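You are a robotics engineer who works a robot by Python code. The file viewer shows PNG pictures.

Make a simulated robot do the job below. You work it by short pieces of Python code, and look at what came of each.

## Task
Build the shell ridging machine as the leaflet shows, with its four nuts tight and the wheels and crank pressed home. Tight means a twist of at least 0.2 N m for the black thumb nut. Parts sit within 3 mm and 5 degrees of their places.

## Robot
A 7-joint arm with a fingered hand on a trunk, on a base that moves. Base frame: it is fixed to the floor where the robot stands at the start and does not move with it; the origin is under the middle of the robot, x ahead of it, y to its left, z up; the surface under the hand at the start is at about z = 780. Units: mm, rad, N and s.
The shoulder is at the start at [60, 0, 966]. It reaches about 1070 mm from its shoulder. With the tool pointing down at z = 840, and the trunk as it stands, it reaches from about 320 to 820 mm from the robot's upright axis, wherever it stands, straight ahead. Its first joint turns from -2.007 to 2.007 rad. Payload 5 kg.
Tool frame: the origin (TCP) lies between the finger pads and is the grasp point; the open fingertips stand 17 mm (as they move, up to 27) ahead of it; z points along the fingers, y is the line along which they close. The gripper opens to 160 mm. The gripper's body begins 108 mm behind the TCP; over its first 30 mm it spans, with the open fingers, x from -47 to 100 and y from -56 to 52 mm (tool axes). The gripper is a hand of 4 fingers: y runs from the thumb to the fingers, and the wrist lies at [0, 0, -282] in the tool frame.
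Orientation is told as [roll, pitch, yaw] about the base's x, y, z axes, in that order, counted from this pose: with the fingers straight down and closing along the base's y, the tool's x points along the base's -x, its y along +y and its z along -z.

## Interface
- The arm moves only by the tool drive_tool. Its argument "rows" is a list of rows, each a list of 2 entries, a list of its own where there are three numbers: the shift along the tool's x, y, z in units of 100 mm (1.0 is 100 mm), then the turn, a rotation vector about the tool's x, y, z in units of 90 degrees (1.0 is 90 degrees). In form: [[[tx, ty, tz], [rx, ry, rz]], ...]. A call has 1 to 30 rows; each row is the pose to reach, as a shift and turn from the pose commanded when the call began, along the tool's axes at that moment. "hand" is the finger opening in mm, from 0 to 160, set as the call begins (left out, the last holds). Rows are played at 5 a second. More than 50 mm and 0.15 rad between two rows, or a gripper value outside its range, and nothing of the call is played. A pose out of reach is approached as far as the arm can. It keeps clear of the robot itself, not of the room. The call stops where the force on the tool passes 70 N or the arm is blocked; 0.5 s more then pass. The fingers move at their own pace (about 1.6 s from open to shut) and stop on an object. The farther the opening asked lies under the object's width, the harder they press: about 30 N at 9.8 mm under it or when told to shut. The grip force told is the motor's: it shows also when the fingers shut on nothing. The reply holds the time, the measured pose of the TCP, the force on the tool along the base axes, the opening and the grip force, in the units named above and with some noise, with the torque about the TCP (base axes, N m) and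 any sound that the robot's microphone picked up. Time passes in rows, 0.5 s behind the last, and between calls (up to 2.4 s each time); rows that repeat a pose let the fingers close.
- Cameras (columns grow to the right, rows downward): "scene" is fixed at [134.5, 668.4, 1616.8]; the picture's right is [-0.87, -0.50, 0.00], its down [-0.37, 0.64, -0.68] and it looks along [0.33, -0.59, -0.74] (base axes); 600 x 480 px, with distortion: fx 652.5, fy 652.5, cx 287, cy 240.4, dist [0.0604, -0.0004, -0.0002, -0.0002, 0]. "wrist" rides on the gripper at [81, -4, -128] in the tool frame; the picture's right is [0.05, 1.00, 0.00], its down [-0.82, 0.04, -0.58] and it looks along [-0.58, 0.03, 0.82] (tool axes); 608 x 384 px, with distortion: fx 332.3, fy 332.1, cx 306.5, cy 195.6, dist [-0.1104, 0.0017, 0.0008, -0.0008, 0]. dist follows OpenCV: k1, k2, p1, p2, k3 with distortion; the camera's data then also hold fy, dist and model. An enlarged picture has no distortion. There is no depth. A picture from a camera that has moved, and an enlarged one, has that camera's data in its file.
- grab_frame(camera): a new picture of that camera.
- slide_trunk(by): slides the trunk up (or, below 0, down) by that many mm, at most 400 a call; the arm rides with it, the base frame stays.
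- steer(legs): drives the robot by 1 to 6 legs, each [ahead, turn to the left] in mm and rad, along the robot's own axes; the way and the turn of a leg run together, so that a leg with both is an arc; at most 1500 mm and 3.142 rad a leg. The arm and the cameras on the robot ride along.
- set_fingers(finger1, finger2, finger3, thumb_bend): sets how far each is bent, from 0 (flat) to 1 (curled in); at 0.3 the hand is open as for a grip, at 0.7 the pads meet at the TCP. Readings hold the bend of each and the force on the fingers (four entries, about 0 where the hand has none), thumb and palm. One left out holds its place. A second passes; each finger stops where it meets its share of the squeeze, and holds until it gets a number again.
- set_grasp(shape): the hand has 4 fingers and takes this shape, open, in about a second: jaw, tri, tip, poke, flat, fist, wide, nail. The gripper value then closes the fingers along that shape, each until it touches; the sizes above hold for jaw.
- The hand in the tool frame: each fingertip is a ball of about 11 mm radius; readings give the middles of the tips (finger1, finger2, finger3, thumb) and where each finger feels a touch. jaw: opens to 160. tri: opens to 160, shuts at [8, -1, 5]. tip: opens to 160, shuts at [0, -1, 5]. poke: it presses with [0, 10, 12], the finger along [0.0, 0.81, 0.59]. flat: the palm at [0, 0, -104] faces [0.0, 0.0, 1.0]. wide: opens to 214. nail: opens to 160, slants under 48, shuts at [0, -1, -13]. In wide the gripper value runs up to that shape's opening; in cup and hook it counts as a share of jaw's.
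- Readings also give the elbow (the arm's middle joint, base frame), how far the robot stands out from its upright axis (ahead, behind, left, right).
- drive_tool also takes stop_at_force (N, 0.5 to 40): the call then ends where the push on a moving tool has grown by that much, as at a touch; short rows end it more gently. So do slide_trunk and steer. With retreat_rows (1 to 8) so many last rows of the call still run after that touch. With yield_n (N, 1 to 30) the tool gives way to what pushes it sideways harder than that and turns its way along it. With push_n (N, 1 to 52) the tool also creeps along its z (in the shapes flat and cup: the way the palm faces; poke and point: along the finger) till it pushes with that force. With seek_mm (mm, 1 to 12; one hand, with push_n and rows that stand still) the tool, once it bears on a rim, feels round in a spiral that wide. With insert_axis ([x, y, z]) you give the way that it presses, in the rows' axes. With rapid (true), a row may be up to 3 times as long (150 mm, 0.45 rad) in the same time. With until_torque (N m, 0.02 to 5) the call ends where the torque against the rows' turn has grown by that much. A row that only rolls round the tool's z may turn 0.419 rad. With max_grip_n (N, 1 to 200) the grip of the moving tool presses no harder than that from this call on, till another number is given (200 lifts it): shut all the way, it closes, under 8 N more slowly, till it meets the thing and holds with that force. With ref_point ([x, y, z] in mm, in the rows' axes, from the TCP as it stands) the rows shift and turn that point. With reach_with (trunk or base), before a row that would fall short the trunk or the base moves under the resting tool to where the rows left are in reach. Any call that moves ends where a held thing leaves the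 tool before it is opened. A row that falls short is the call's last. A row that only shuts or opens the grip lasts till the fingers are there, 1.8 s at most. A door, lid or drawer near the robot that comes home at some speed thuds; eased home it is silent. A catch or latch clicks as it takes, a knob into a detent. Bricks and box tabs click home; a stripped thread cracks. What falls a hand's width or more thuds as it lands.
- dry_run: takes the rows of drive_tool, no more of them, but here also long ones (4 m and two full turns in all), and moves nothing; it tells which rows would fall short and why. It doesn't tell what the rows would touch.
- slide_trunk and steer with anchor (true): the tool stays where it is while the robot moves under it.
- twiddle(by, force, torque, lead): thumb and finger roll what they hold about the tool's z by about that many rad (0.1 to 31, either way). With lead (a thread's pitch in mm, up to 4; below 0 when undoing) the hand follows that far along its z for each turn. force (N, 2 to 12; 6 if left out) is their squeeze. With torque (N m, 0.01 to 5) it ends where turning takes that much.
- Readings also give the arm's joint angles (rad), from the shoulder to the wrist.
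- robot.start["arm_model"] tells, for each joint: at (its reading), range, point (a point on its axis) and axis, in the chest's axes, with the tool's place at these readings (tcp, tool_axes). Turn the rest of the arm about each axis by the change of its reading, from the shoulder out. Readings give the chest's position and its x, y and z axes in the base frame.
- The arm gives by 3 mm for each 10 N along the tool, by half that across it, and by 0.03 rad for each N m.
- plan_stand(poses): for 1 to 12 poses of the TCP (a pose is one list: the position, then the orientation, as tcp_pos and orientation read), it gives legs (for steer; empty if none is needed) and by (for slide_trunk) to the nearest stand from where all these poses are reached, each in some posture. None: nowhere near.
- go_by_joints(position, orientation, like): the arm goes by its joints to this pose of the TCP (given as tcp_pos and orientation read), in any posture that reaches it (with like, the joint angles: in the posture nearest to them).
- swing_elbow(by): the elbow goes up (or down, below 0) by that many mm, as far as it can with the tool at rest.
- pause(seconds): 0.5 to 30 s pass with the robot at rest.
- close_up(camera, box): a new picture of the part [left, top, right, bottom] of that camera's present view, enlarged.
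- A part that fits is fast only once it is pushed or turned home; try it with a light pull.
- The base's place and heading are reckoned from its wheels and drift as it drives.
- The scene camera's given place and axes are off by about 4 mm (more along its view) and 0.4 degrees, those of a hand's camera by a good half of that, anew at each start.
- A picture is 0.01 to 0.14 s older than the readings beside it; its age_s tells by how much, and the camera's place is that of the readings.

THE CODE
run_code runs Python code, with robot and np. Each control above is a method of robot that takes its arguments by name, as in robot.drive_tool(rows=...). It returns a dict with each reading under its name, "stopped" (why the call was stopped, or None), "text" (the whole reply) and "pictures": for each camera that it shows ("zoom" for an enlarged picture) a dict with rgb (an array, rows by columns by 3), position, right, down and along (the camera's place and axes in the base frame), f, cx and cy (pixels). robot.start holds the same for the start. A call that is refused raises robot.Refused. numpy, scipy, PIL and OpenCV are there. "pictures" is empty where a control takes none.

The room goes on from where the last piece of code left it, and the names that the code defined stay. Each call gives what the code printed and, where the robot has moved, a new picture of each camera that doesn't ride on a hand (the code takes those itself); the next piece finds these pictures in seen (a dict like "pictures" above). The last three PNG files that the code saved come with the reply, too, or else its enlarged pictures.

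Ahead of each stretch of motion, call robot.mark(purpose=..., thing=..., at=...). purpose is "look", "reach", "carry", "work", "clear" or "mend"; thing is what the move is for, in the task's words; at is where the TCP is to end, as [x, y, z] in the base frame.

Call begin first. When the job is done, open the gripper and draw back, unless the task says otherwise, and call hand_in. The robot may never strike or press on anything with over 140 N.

Request:
begin()

```text
The code runs in /workdir/runs/start0.
time_s: 0.0
tcp_pos: [546.7, 16.5, 1086.8]
orientation: [0.002, 0.0, 0.001]
force: [1.0, 0.1, -0.3]
ft_torque: [0.0, 0.0, 0.04]
gripper_width: 160.5
gripper_force: 0.1
shape: jaw
bend: [0.3, 0.3, 0.3, 0.3]
finger forces: [0.1, 0.1, 0.0, 0.0, 0.0, 0.1]
fingertips: [[29.6, 89.7, 6.5], [-0.5, 89.3, 7.9], [-30.0, 90.4, 6.8], [0.3, -92.3, 4.0]]
joint angles: [0.072, 0.133, 0.124, 1.478, -0.606, 1.855, -2.107]
elbow: [148.6, -1.7, 1342.6]
trunk travel left (down, up): [-575.0, 415.0]
robot x, y, heading: [0.2, -0.6, -0.003]
stands out: [610.0, 302.0, 345.0, 345.0]
chest position: [0.3, -2.3, 967.1]
chest axes: [[1.0, -0.0001, -0.0014], [0.0001, 1.0, 0.0018], [0.0014, -0.0018, 1.0]]
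at 0 s; pictures: scene
```

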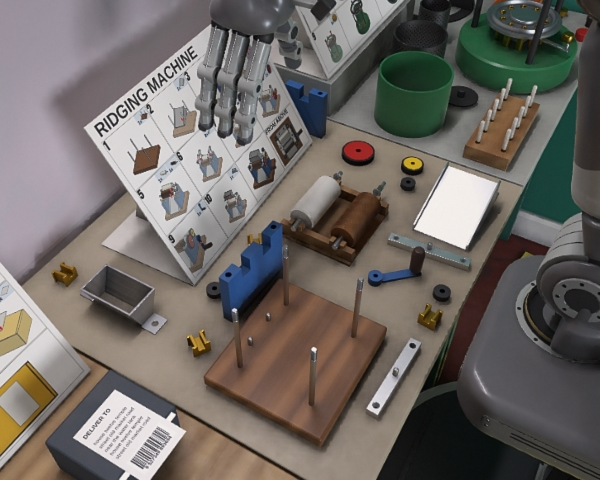

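```python
import json
print(robot.start.keys())
for k,v in robot.start.items():
    if k!='pictures': print(k, v)
from PIL import Image
def save(p,name,scale=1):
    im=Image.fromarray(np.asarray(p['rgb']).astype(np.uint8))
    if scale!=1: im=im.resize((int(im.width*scale),int(im.height*scale)),Image.LANCZOS)
    im.save(name)
r=robot.grab_frame(camera='wrist'); print(r.keys()); p=r['pictures']['wrist']; print({k:v for k,v in p.items() if k!='rgb'})
save(p,'w0.png',2)
r=robot.close_up(camera='scene',box=[80,20,320,290]); p=r['pictures']['zoom']; print({k:v for k,v in p.items() if k!='rgb'},p['rgb'].shape)
save(p,'z0.png')
r=robot.grab_frame(camera='scene'); save(r['pictures']['scene'],'s0.png',2)
```

```text
dict_keys(['stopped', 'text', 'time_s', 'tcp_pos', 'orientation', 'force', 'ft_torque', 'gripper_width', 'gripper_force', 'shape', 'bend', 'finger forces', 'fingertips', 'joint angles', 'elbow', 'trunk travel left (down, up)', 'robot x, y, heading', 'stands out', 'chest position', 'chest axes', 'pictures', 'arm_model'])
stopped None
text time_s: 0.0
tcp_pos: [546.7, 16.5, 1086.8]
orientation: [0.002, 0.0, 0.001]
force: [1.0, 0.1, -0.3]
ft_torque: [0.0, 0.0, 0.04]
gripper_width: 160.5
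gripper_force: 0.1
shape: jaw
bend: [0.3, 0.3, 0.3, 0.3]
finger forces: [0.1, 0.1, 0.0, 0.0, 0.0, 0.1]
fingertips: [[29.6, 89.7, 6.5], [-0.5, 89.3, 7.9], [-30.0, 90.4, 6.8], [0.3, -92.3, 4.0]]
joint angles: [0.072, 0.133, 0.124, 1.478, -0.606, 1.855, -2.107]
elbow: [148.6, -1.7, 1342.6]
trunk travel left (down, up): [-575.0, 415.0]
robot x, y, heading: [0.2, -0.6, -0.003]
stands out: [610.0, 302.0, 345.0, 345.0]
chest position: [0.3, -2.3, 967.1]
chest axes: [[1.0, -0.0001, -0.0014], [0.0001, 1.0, 0.0018], [0.0014, -0.0018, 1.0]]
time_s 0.0
tcp_pos [546.7, 16.5, 1086.8]
orientation [0.002, 0.0, 0.001]
force [1.0, 0.1, -0.3]
ft_torque [0.0, 0.0, 0.04]
gripper_width 160.5
gripper_force 0.1
shape jaw
bend [0.3, 0.3, 0.3, 0.3]
finger forces [0.1, 0.1, 0.0, 0.0, 0.0, 0.1]
fingertips [[29.6, 89.7, 6.5], [-0.5, 89.3, 7.9], [-30.0, 90.4, 6.8], [0.3, -92.3, 4.0]]
joint angles [0.072, 0.133, 0.124, 1.478, -0.606, 1.855, -2.107]
elbow [148.6, -1.7, 1342.6]
trunk travel left (down, up) [-575.0, 415.0]
robot x, y, heading [0.2, -0.6, -0.003]
stands out [610.0, 302.0, 345.0, 345.0]
chest position [0.3, -2.3, 967.1]
chest axes [[1.0, -0.0001, -0.0014], [0.0001, 1.0, 0.0018], [0.0014, -0.0018, 1.0]]
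arm_model {'at': [0.07191, 0.13299, 0.12462, 1.47847, -0.60545, 1.85459, -2.10661], 'range': [[-1.95477, 1.95477], [-0.31416, 2.70526], [-2.56563, 2.56563], [0.03491, 2.56563], [-2.86234, 2.86234], [-2.86234, 2.86234], [-3.00197, 3.00197]], 'point': [[58.8, 1.5, -101.7], [58.7, 1.7, -1.7], [73.9, 0.8, 113.3], [148.5, 0.8, 376.6], [275.6, 6.9, 411.3], [542.3, 20.8, 401.0], [542.5, 20.6, 331.0]], 'axis': [[0.0014, -0.0018, -1.0], [0.0719, 0.9974, -0.0017], [0.131, -0.0078, 0.9914], [-0.0516, 0.9986, 0.0147], [0.9979, 0.0521, -0.0385], [0.4431, 0.7433, -0.5012], [0.0019, -0.0025, -1.0]], 'slides': [False, False, False, False, False, False, False], 'tcp': [542.9, 20.1, 119.3], 'tool_axes': [[-1.0, 0.0, -0.0019], [0.0, 1.0, -0.0025], [0.0019, -0.0025, -1.0]]}
dict_keys(['stopped', 'text', 'taken', 'pictures'])
{'position': array([ 463.9,   12.2, 1215.9]), 'right': array([-0.0509,  0.9987,  0.0014]), 'down': array([0.8169, 0.0409, 0.5753]), 'along': array([ 0.5745,  0.0303, -0.8179]), 'f': 332.3, 'cx': 306.5, 'cy': 195.6, 'fy': 332.1, 'dist': array([-0.1104,  0.0017,  0.0008, -0.0008,  0.    ]), 'model': 'radial', 'age_s': 0.035}
{'position': array([ 134.5,  668.4, 1616.8]), 'right': array([-0.8685, -0.4957,  0.    ]), 'down': array([-0.3656,  0.6406, -0.6753]), 'along': array([ 0.3347, -0.5865, -0.7376]), 'f': 1163.9, 'cx': 453.9, 'cy': 390.2, 'age_s': 0.068} (479, 600, 3)
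at 0 s; pictures: w0.png, z0.png, s0.png
```

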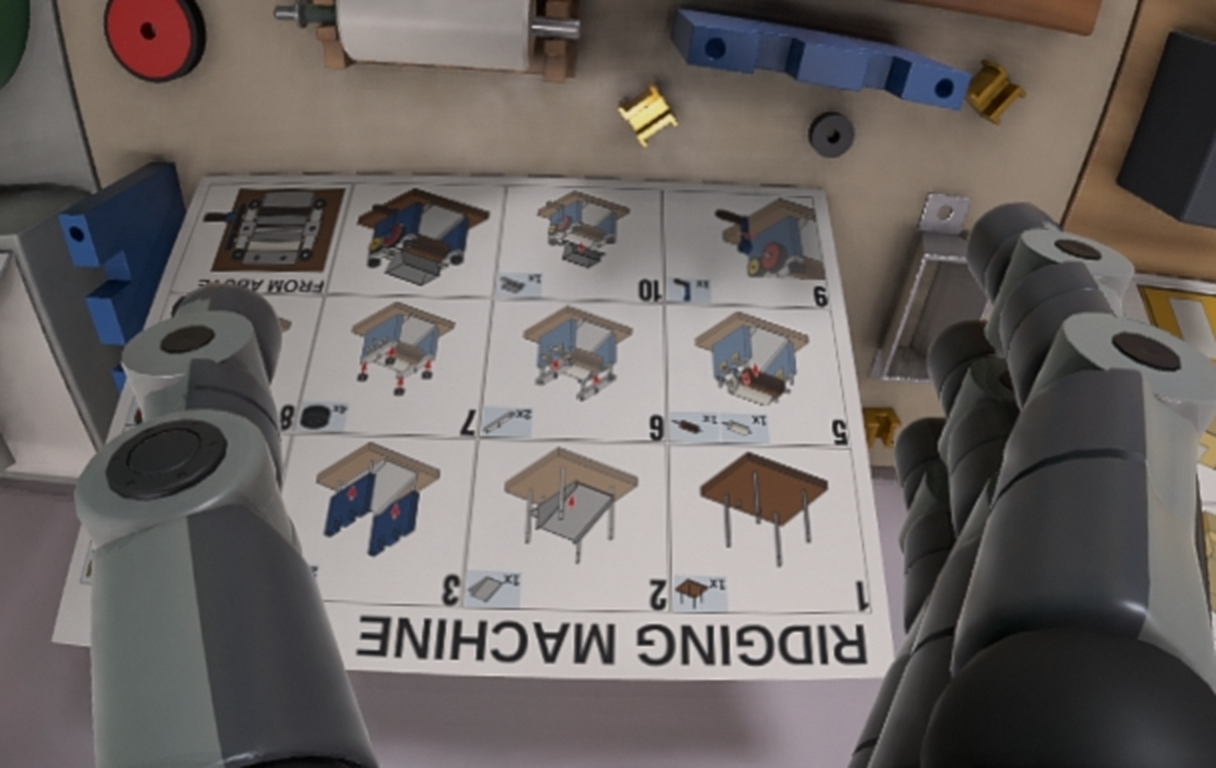

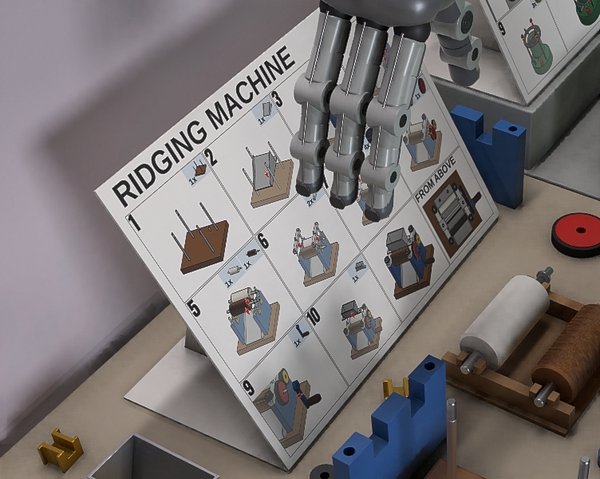

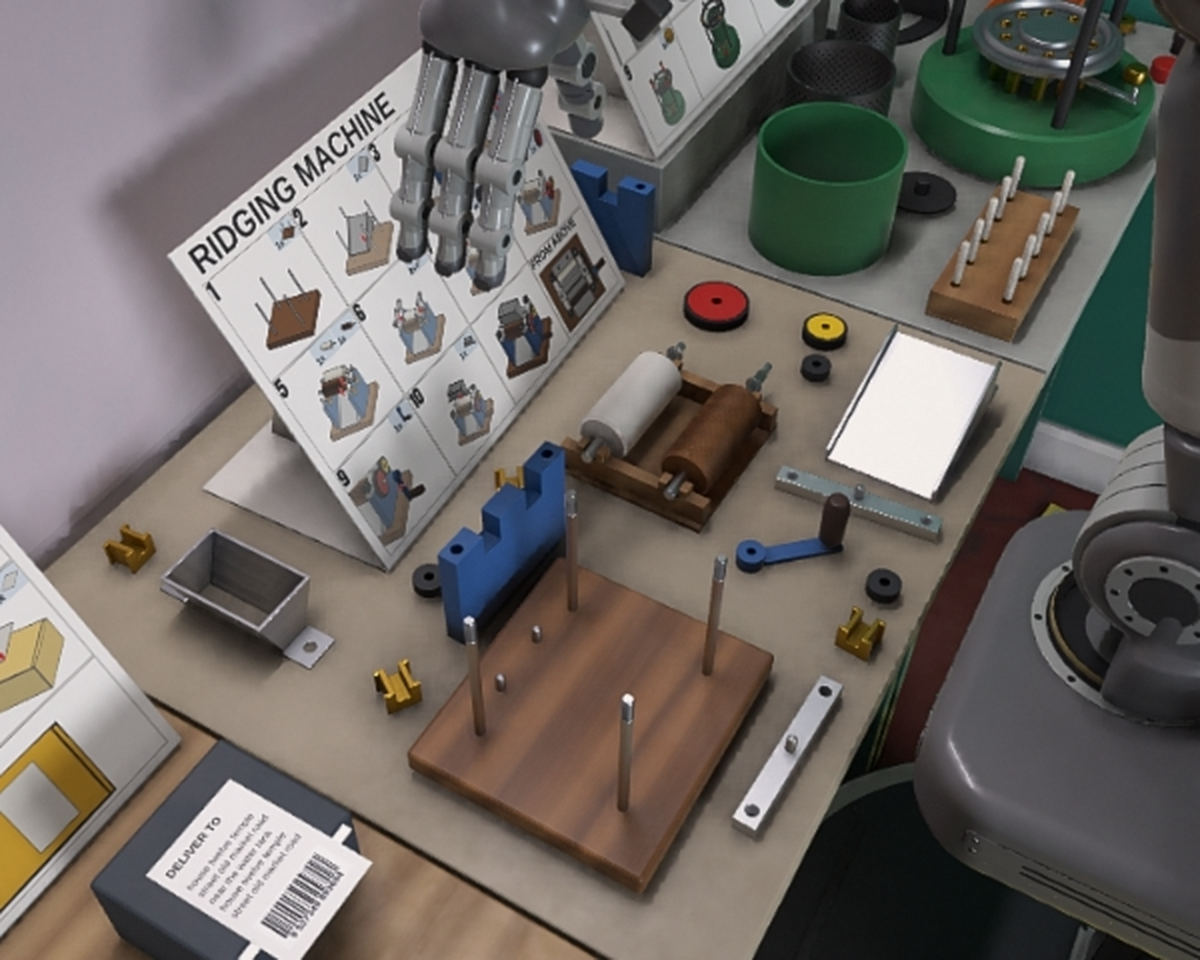

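```python
def zoom(cam,box,name=None,rot=False,scale=1):
    r=robot.close_up(camera=cam,box=[int(b) for b in box]); p=r['pictures']['zoom']
    if name:
        im=Image.fromarray(np.asarray(p['rgb']).astype(np.uint8))
        if rot: im=im.rotate(180)
        if scale!=1: im=im.resize((int(im.width*scale),int(im.height*scale)),Image.LANCZOS)
        im.save(name)
    return p
def mont(ps,name,cols=2,rot=False):
    ims=[Image.fromarray(np.asarray(p['rgb']).astype(np.uint8)) for p in ps]
    if rot: ims=[i.rotate(180) for i in ims]
    w=max(i.width for i in ims);h=max(i.height for i in ims)
    rows=(len(ims)+cols-1)//cols
    M=Image.new('RGB',(w*cols,h*rows))
    for k,i in enumerate(ims): M.paste(i,((k%cols)*w,(k//cols)*h))
    M.save(name)
b={1:[332,218,438,308],2:[232,218,338,308],3:[138,214,240,304],5:[330,150,430,225],6:[238,148,335,222],7:[145,145,245,220],9:[330,92,420,156],10:[248,90,335,154],11:[165,88,255,152],12:[85,86,178,150]}
Z={k:zoom('wrist',v) for k,v in b.items()}
mont([Z[1],Z[2],Z[3],Z[5]],'a.png',rot=True)
mont([Z[6],Z[7],Z[9],Z[10]],'b.png',rot=True)
mont([Z[11],Z[12]],'c.png',rot=True)
print(Z[1]['rgb'].shape)
```

```text
(384, 608, 3)
at 0 s; pictures: a.png, b.png, c.png
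```

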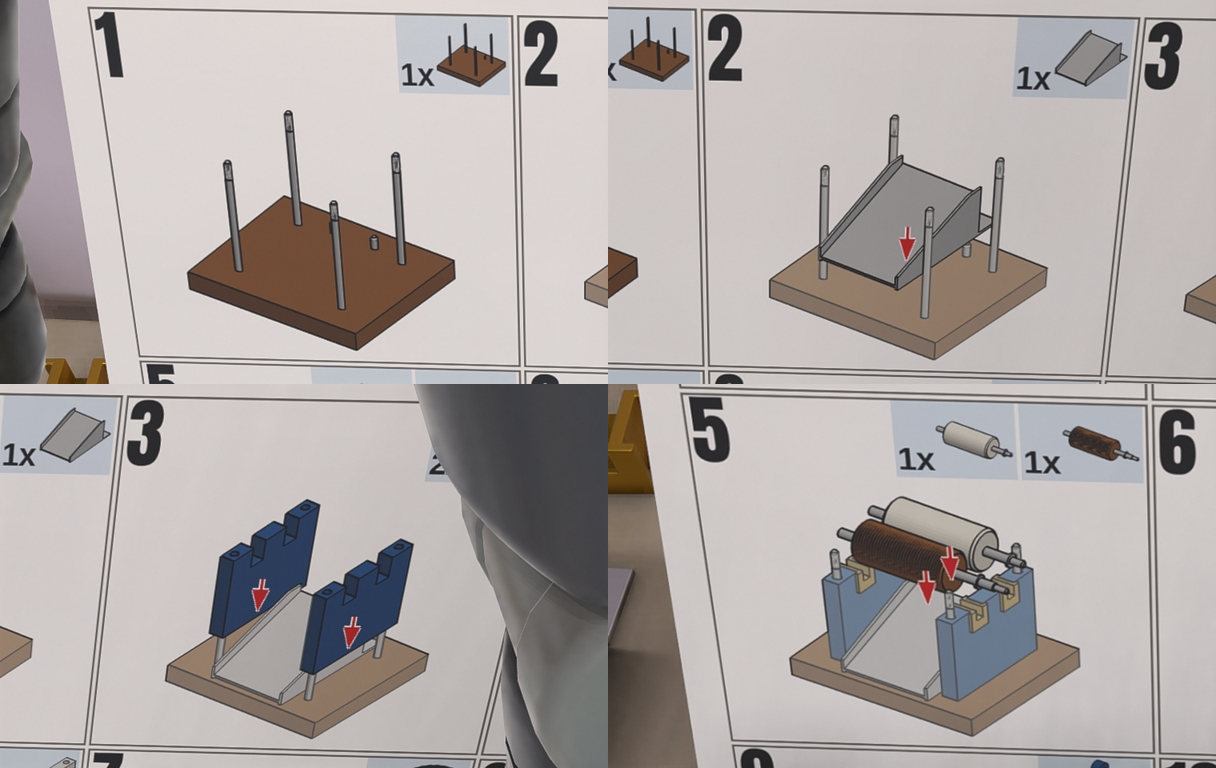

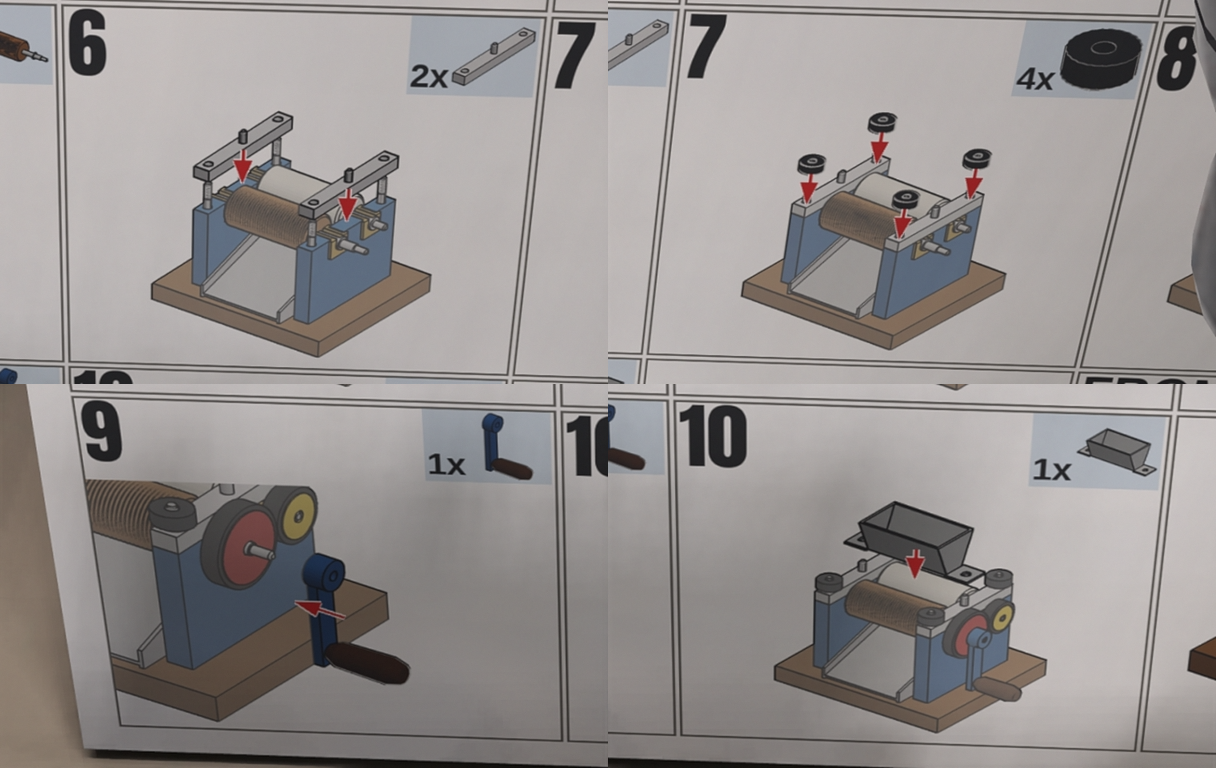

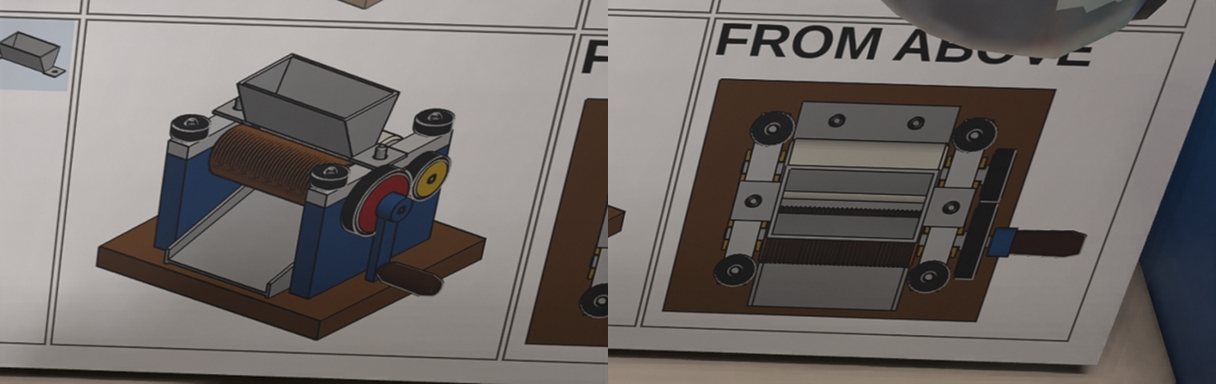

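```python
bs={'base':[190,260,400,450],'chute':[400,150,520,260],'roll':[270,160,400,270],'crank':[360,225,480,335],'frame':[195,215,305,330],'hop':[40,245,180,350],'wheels':[330,125,440,205],'bar':[350,290,460,425]}
S={k:zoom('scene',v) for k,v in bs.items()}
mont([S['base'],S['chute'],S['roll'],S['crank']],'a.png')
mont([S['frame'],S['hop'],S['wheels'],S['bar']],'b.png')
```

```text
at 0 s; pictures: a.png, b.png
```

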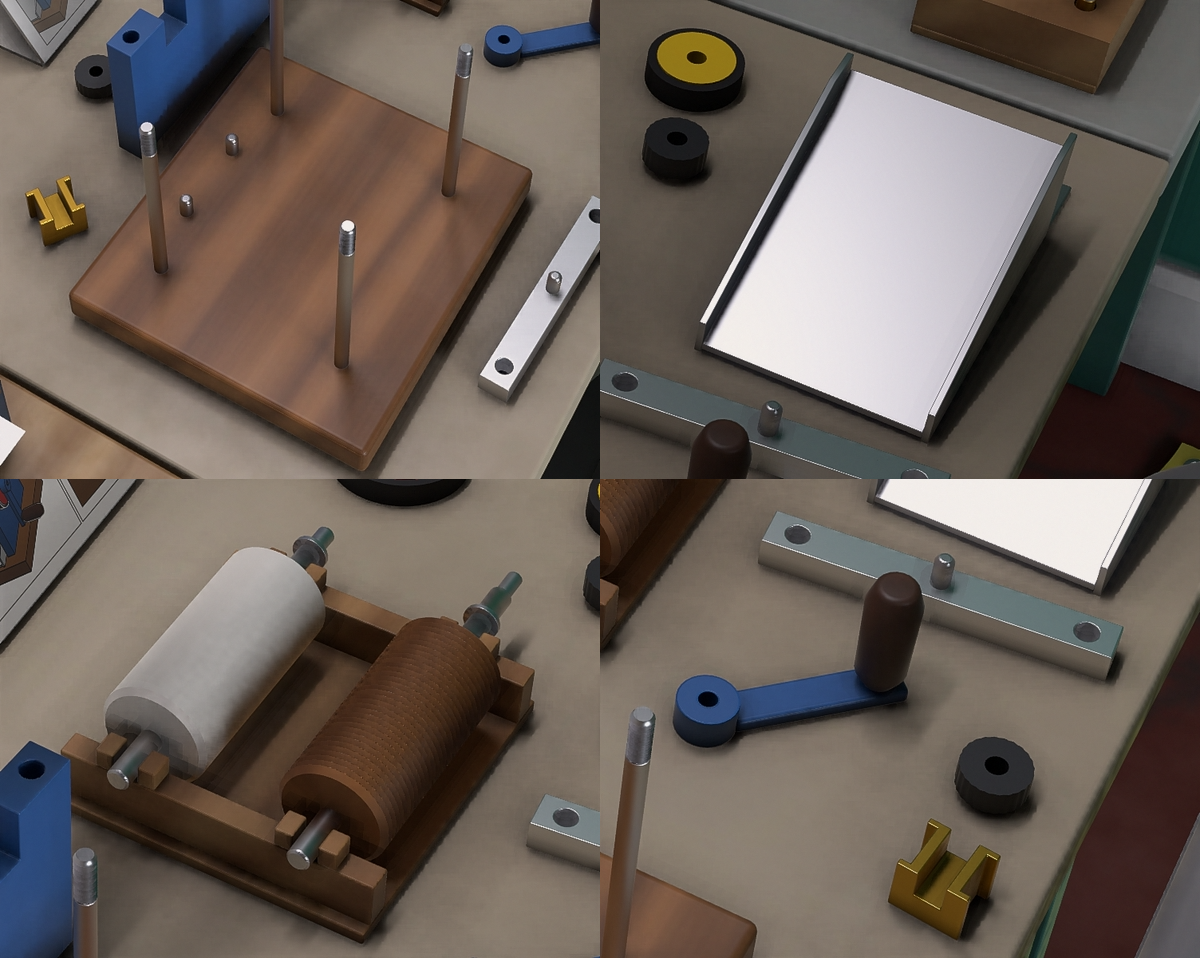

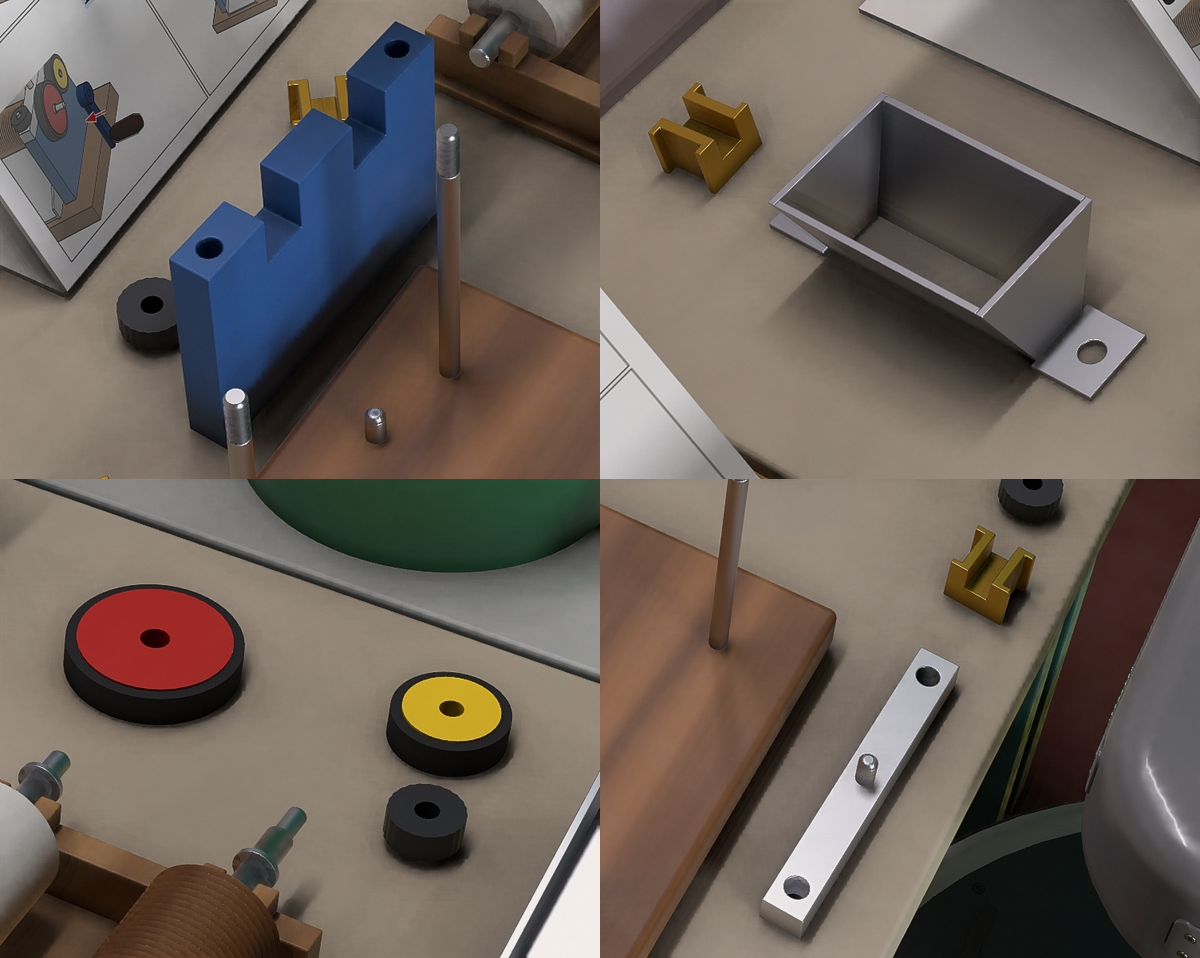

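```python
import cv2
from scipy.spatial.transform import Rotation as Rot
from scipy.optimize import least_squares
np.set_printoptions(precision=2,suppress=True,linewidth=160)
def camR(p):
    R=np.array([p['right'],p['down'],p['along']],float)
    u,s,vt=np.linalg.svd(R); return u@vt
def proj(p,X):
    X=np.atleast_2d(np.asarray(X,float)); c=(X-p['position'])@camR(p).T
    x=c[:,0]/c[:,2];y=c[:,1]/c[:,2]
    if 'dist' in p and p['dist'] is not None:
        k1,k2,p1,p2,k3=p['dist'];r2=x*x+y*y;f=1+k1*r2+k2*r2*r2+k3*r2**3
        x,y=x*f+2*p1*x*y+p2*(r2+2*x*x),y*f+p1*(r2+2*y*y)+2*p2*x*y
    return np.stack([p['f']*x+p['cx'],p.get('fy',p['f'])*y+p['cy']],1)
def ray(p,uv):
    K=np.array([[p['f'],0,p['cx']],[0,p.get('fy',p['f']),p['cy']],[0,0,1.]])
    d=np.array(p['dist'],float) if 'dist' in p else np.zeros(5)
    n=cv2.undistortPointsIter(np.array([[uv]],float),K,d,None,None,(3,50,1e-9))[0,0]
    v=np.array([n[0],n[1],1.])@camR(p); return v/np.linalg.norm(v)
def onz(p,uv,z):
    v=ray(p,uv); o=np.array(p['position'],float); return o+v*(z-o[2])/v[2]
def tri(obs):
    A=np.zeros((3,3));b=np.zeros(3)
    for p,uv in obs:
        v=ray(p,uv);M=np.eye(3)-np.outer(v,v);A+=M;b+=M@p['position']
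    X=np.linalg.solve(A,b)
    res=[np.linalg.norm(np.cross(X-p['position'],ray(p,uv))) for p,uv in obs]
    return X,np.array(res)
def ortho(p,z,xr,yr,s=2,grid=50):
    # picture: up = +x, left = +y
    xs=np.arange(xr[1],xr[0],-1/s);ys=np.arange(yr[1],yr[0],-1/s)
    XX,YY=np.meshgrid(xs,ys,indexing='ij')
    P=np.stack([XX.ravel(),YY.ravel(),np.full(XX.size,z)],1)
    uv=proj(p,P).astype(np.float32).reshape(len(xs),len(ys),2)
    im=cv2.remap(np.asarray(p['rgb']).astype(np.uint8),uv[...,0],uv[...,1],cv2.INTER_CUBIC)
    if grid:
        ov=im.copy()
        for x in range(int(np.ceil(xr[0]/grid)*grid),int(xr[1])+1,grid):
            r=int(round((xr[1]-x)*s));cv2.line(ov,(0,r),(im.shape[1],r),(0,255,255),1);cv2.putText(im,str(x),(2,r-2),0,0.4,(255,255,0),1);cv2.putText(ov,str(x),(2,r-2),0,0.4,(255,255,0),1)
        for y in range(int(np.ceil(yr[0]/grid)*grid),int(yr[1])+1,grid):
            c=int(round((yr[1]-y)*s));cv2.line(ov,(c,0),(c,im.shape[0]),(0,255,255),1);cv2.putText(im,str(y),(c+2,10),0,0.4,(255,255,0),1);cv2.putText(ov,str(y),(c+2,10),0,0.4,(255,255,0),1)
        im=cv2.addWeighted(im,0.7,ov,0.3,0)
    return im
s0=robot.grab_frame(camera='scene')['pictures']['scene']; w0=robot.grab_frame(camera='wrist')['pictures']['wrist']
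Image.fromarray(ortho(s0,780,(200,950),(-500,500),1.2)).save('a.png')
Image.fromarray(ortho(w0,780,(200,950),(-500,500),1.2)).save('b.png')
```

```text
at 0 s; pictures: a.png, b.png
```

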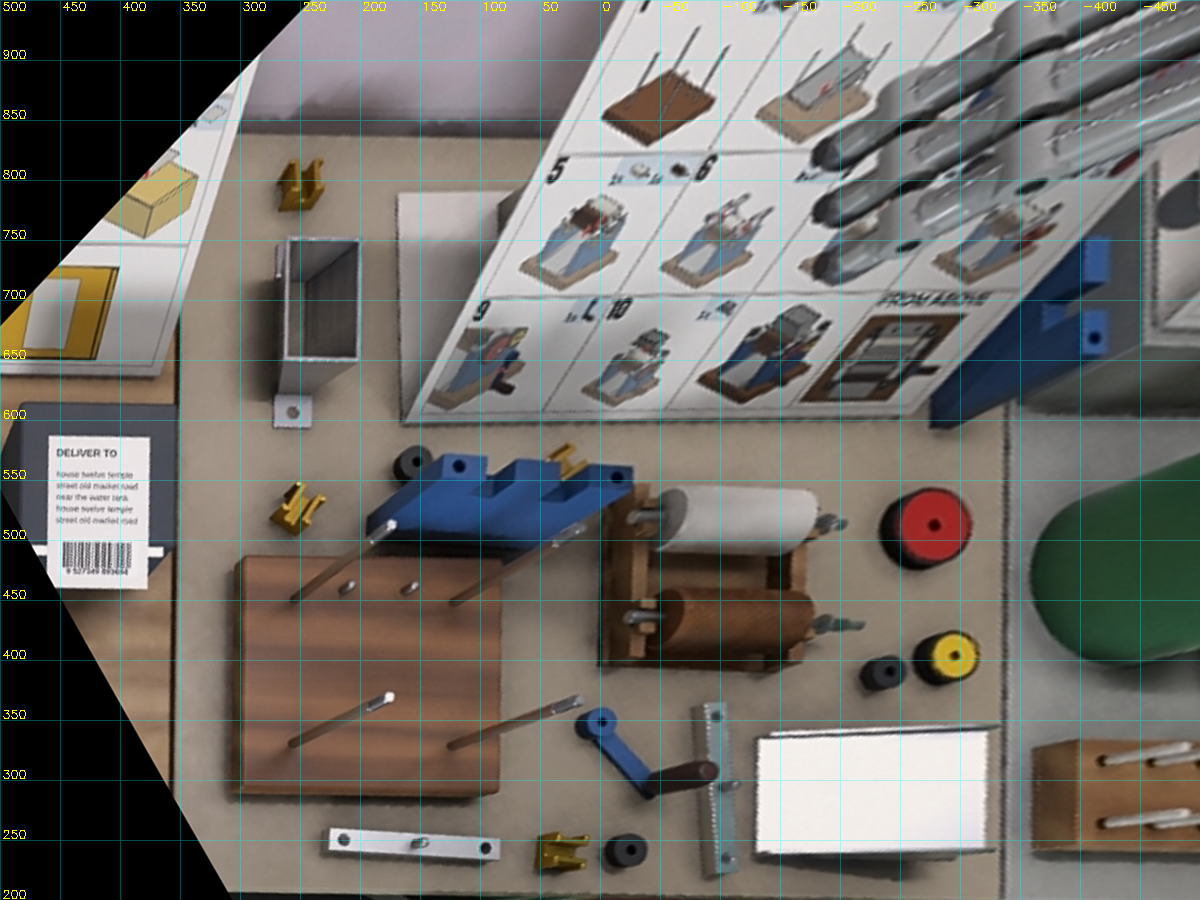

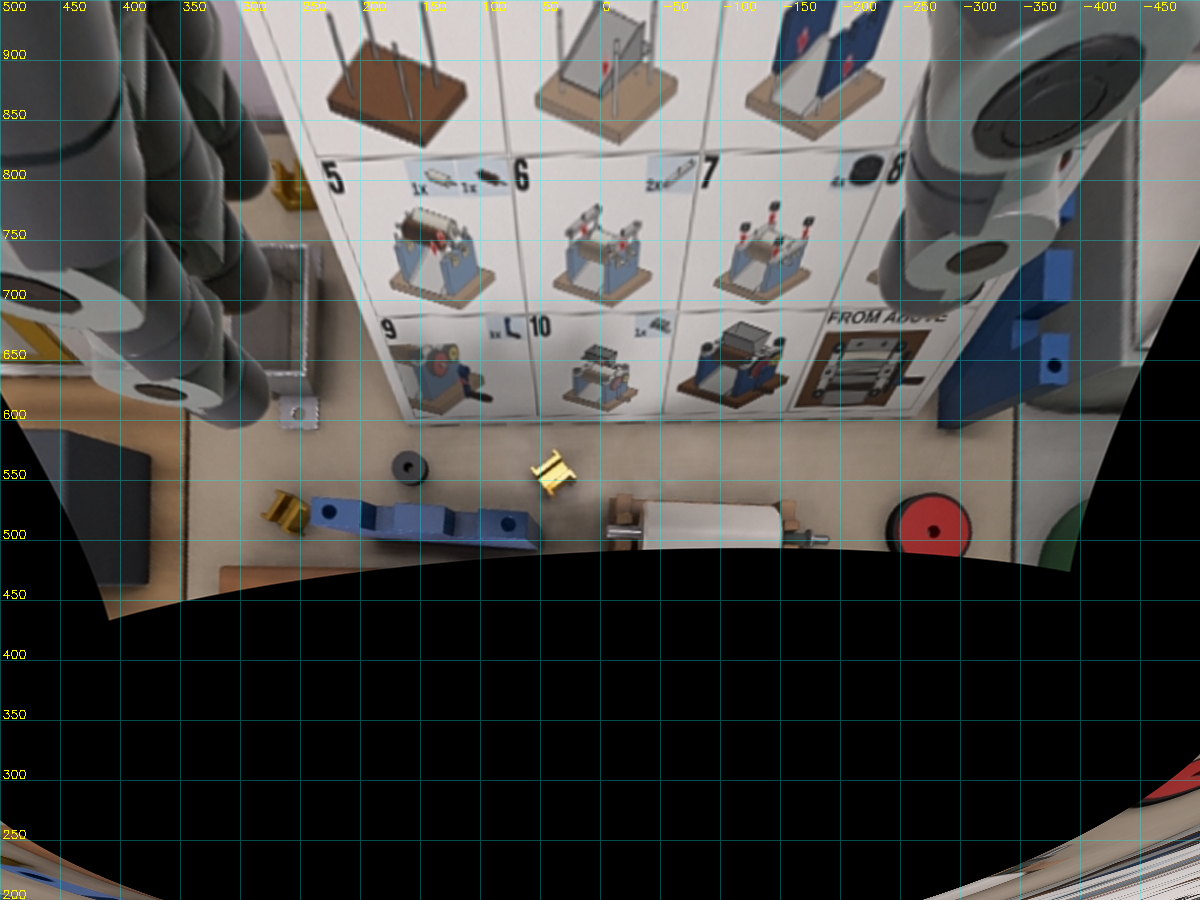

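```python
from PIL import ImageDraw
def zoom_at(cam,X,half=50,P=None):
    P=P or robot.grab_frame(camera=cam)['pictures'][cam]
    u,v=proj(P,X)[0]; H,W=P['rgb'].shape[:2]
    hw=half; hh=half*H/W
    u=min(max(u,hw),W-hw); v=min(max(v,hh),H-hh)
    return zoom(cam,[round(u-hw),round(v-hh),round(u+hw),round(v+hh)])
def show(p,name,scale=2,pts=None,lines=None,grid=50,crop=None,gamma=1):
    a=np.asarray(p['rgb']).astype(np.float32)
    if gamma!=1: a=255*(a/255)**gamma
    im=Image.fromarray(a.astype(np.uint8))
    if crop is None: crop=[0,0,im.width,im.height]
    im=im.crop(crop); im=im.resize((int(im.width*scale),int(im.height*scale)),Image.BICUBIC)
    d=ImageDraw.Draw(im,'RGBA')
    T=lambda u,v:((u-crop[0]+.5)*scale-.5,(v-crop[1]+.5)*scale-.5)
    if grid:
        for u in range(int(np.ceil(crop[0]/grid))*grid,crop[2],grid):
            x,_=T(u,0); d.line([(x,0),(x,im.height)],fill=(0,255,255,50)); d.text((x+2,0),str(u),fill=(255,255,0,255))
        for v in range(int(np.ceil(crop[1]/grid))*grid,crop[3],grid):
            _,y=T(0,v); d.line([(0,y),(im.width,y)],fill=(0,255,255,50)); d.text((0,y+1),str(v),fill=(255,255,0,255))
    if lines:
        for L in lines:
            uv=proj(p,L); d.line([T(*q) for q in uv],fill=(0,255,0,200),width=1)
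    if pts is not None:
        for q in proj(p,pts):
            x,y=T(*q); d.line([(x-5,y),(x+5,y)],fill=(255,0,0,255)); d.line([(x,y-5),(x,y+5)],fill=(255,0,0,255))
    if name: im.save(name)
    return im
def tile(ims,name,cols=2):
    w=max(i.width for i in ims);h=max(i.height for i in ims)
    M=Image.new('RGB',(w*cols,h*((len(ims)+cols-1)//cols)))
    for k,i in enumerate(ims): M.paste(i,((k%cols)*w,(k//cols)*h))
    M.save(name)
S0={}
for k,bx in {'A':[195,300,295,380],'B':[270,340,370,420],'C':[310,270,410,350],'D':[240,235,340,315],'E':[270,380,370,460]}.items():
    S0[k]=zoom('scene',bx)
show(S0['A'],'a.png');show(S0['B'],'b.png');show(S0['C'],'c.png')
```

```text
at 0 s; pictures: a.png, b.png, c.png
```

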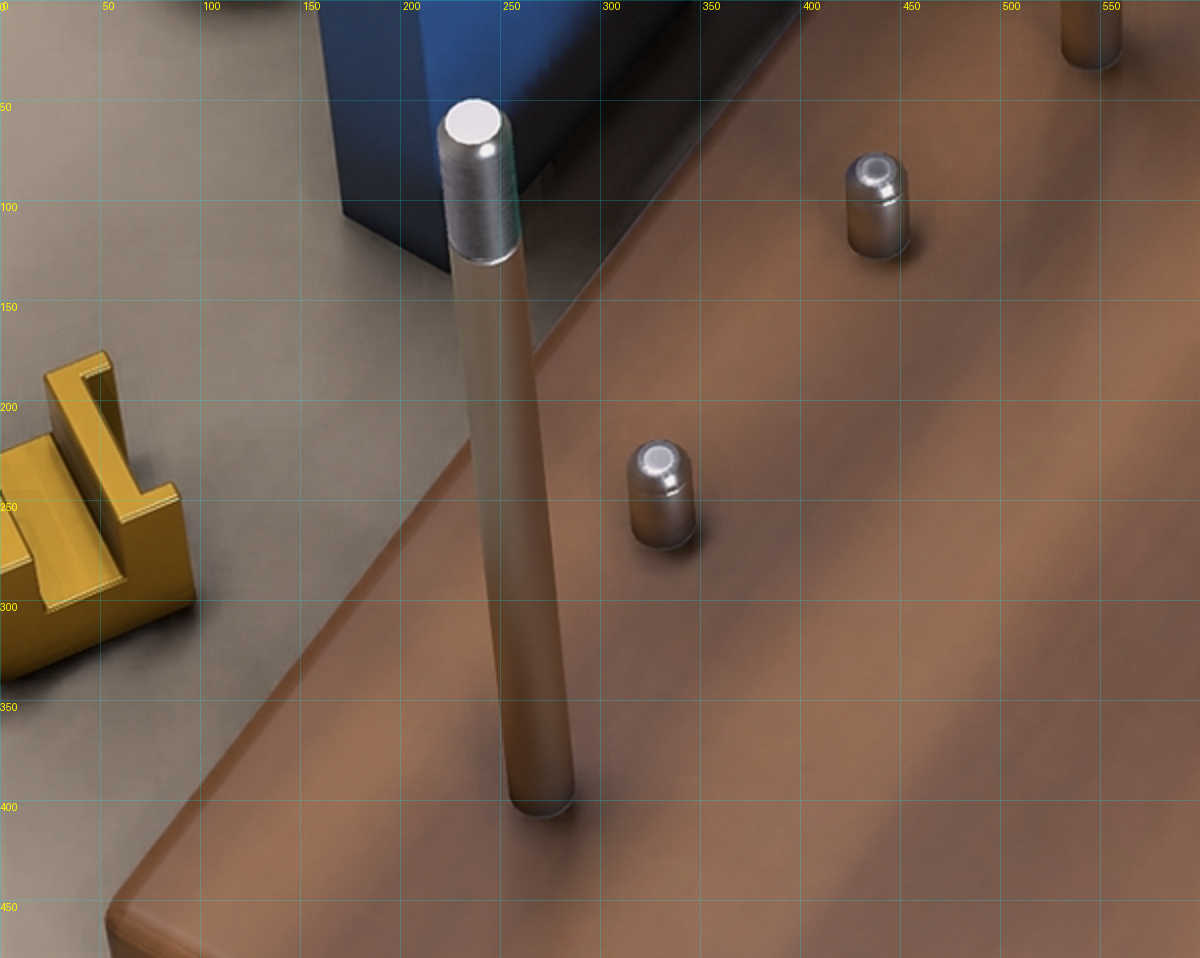

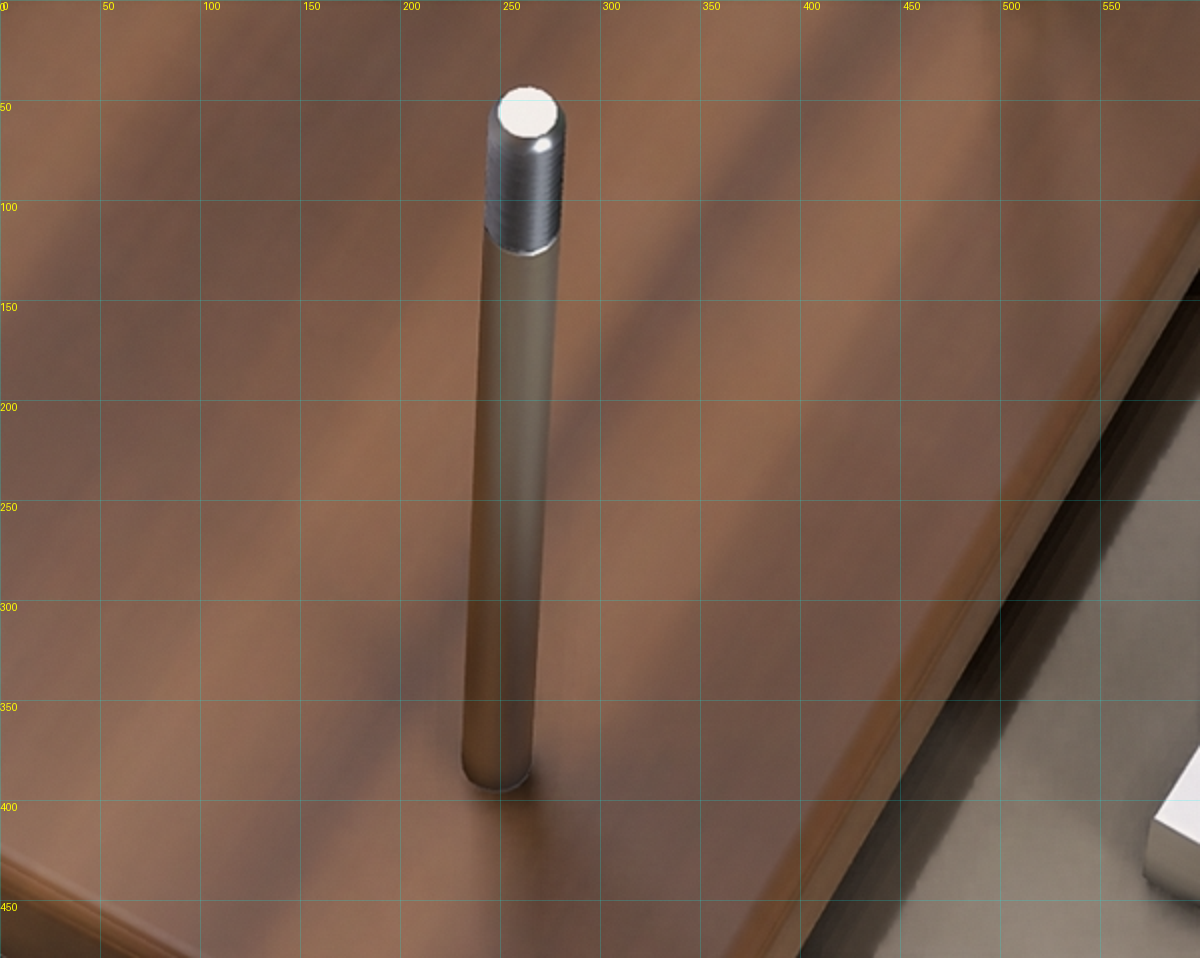

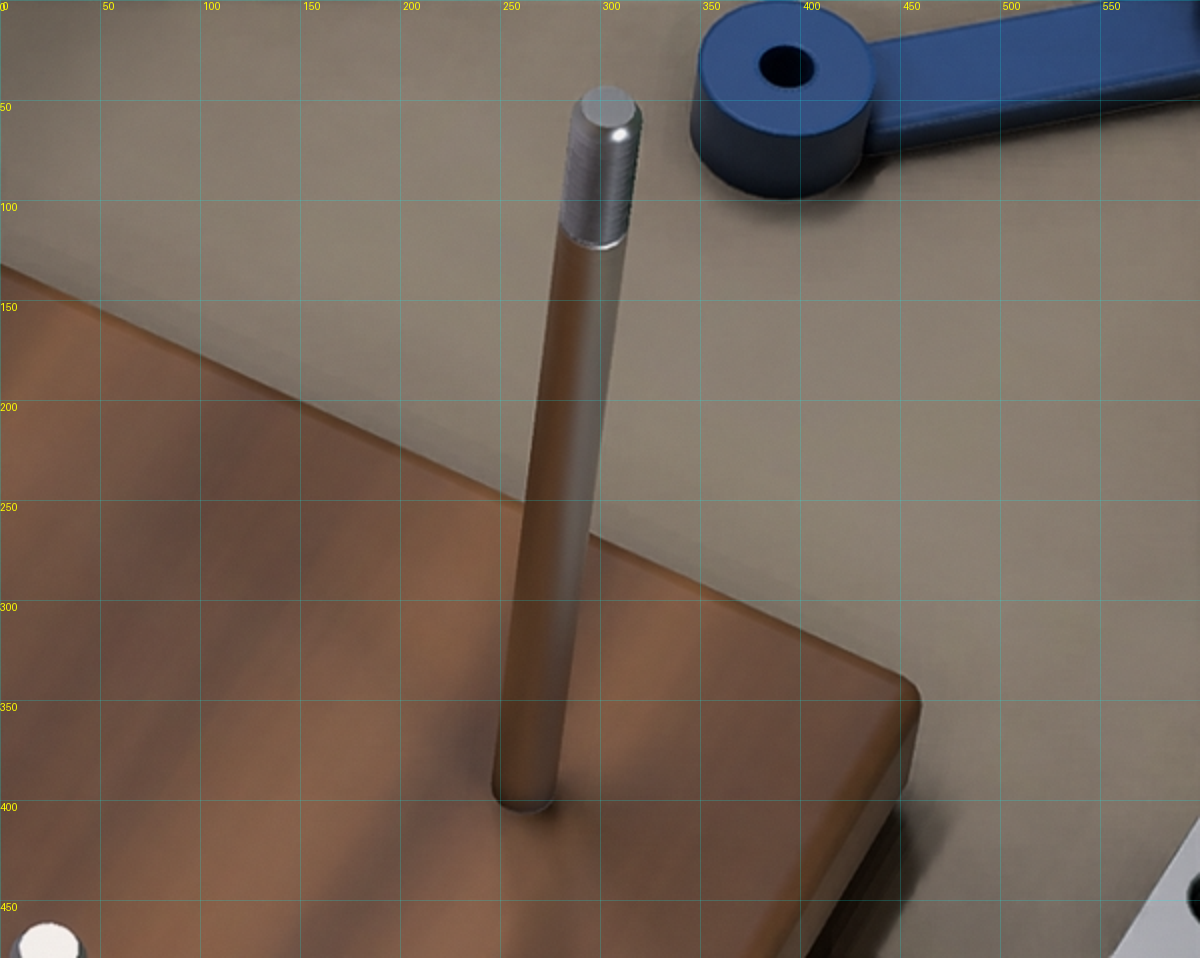

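```python
S0['chute']=zoom('scene',[400,158,520,254])
show(S0['D'],'a.png');show(S0['E'],'b.png');show(S0['chute'],'c.png')
```

```text
at 0 s; pictures: a.png, b.png, c.png
```

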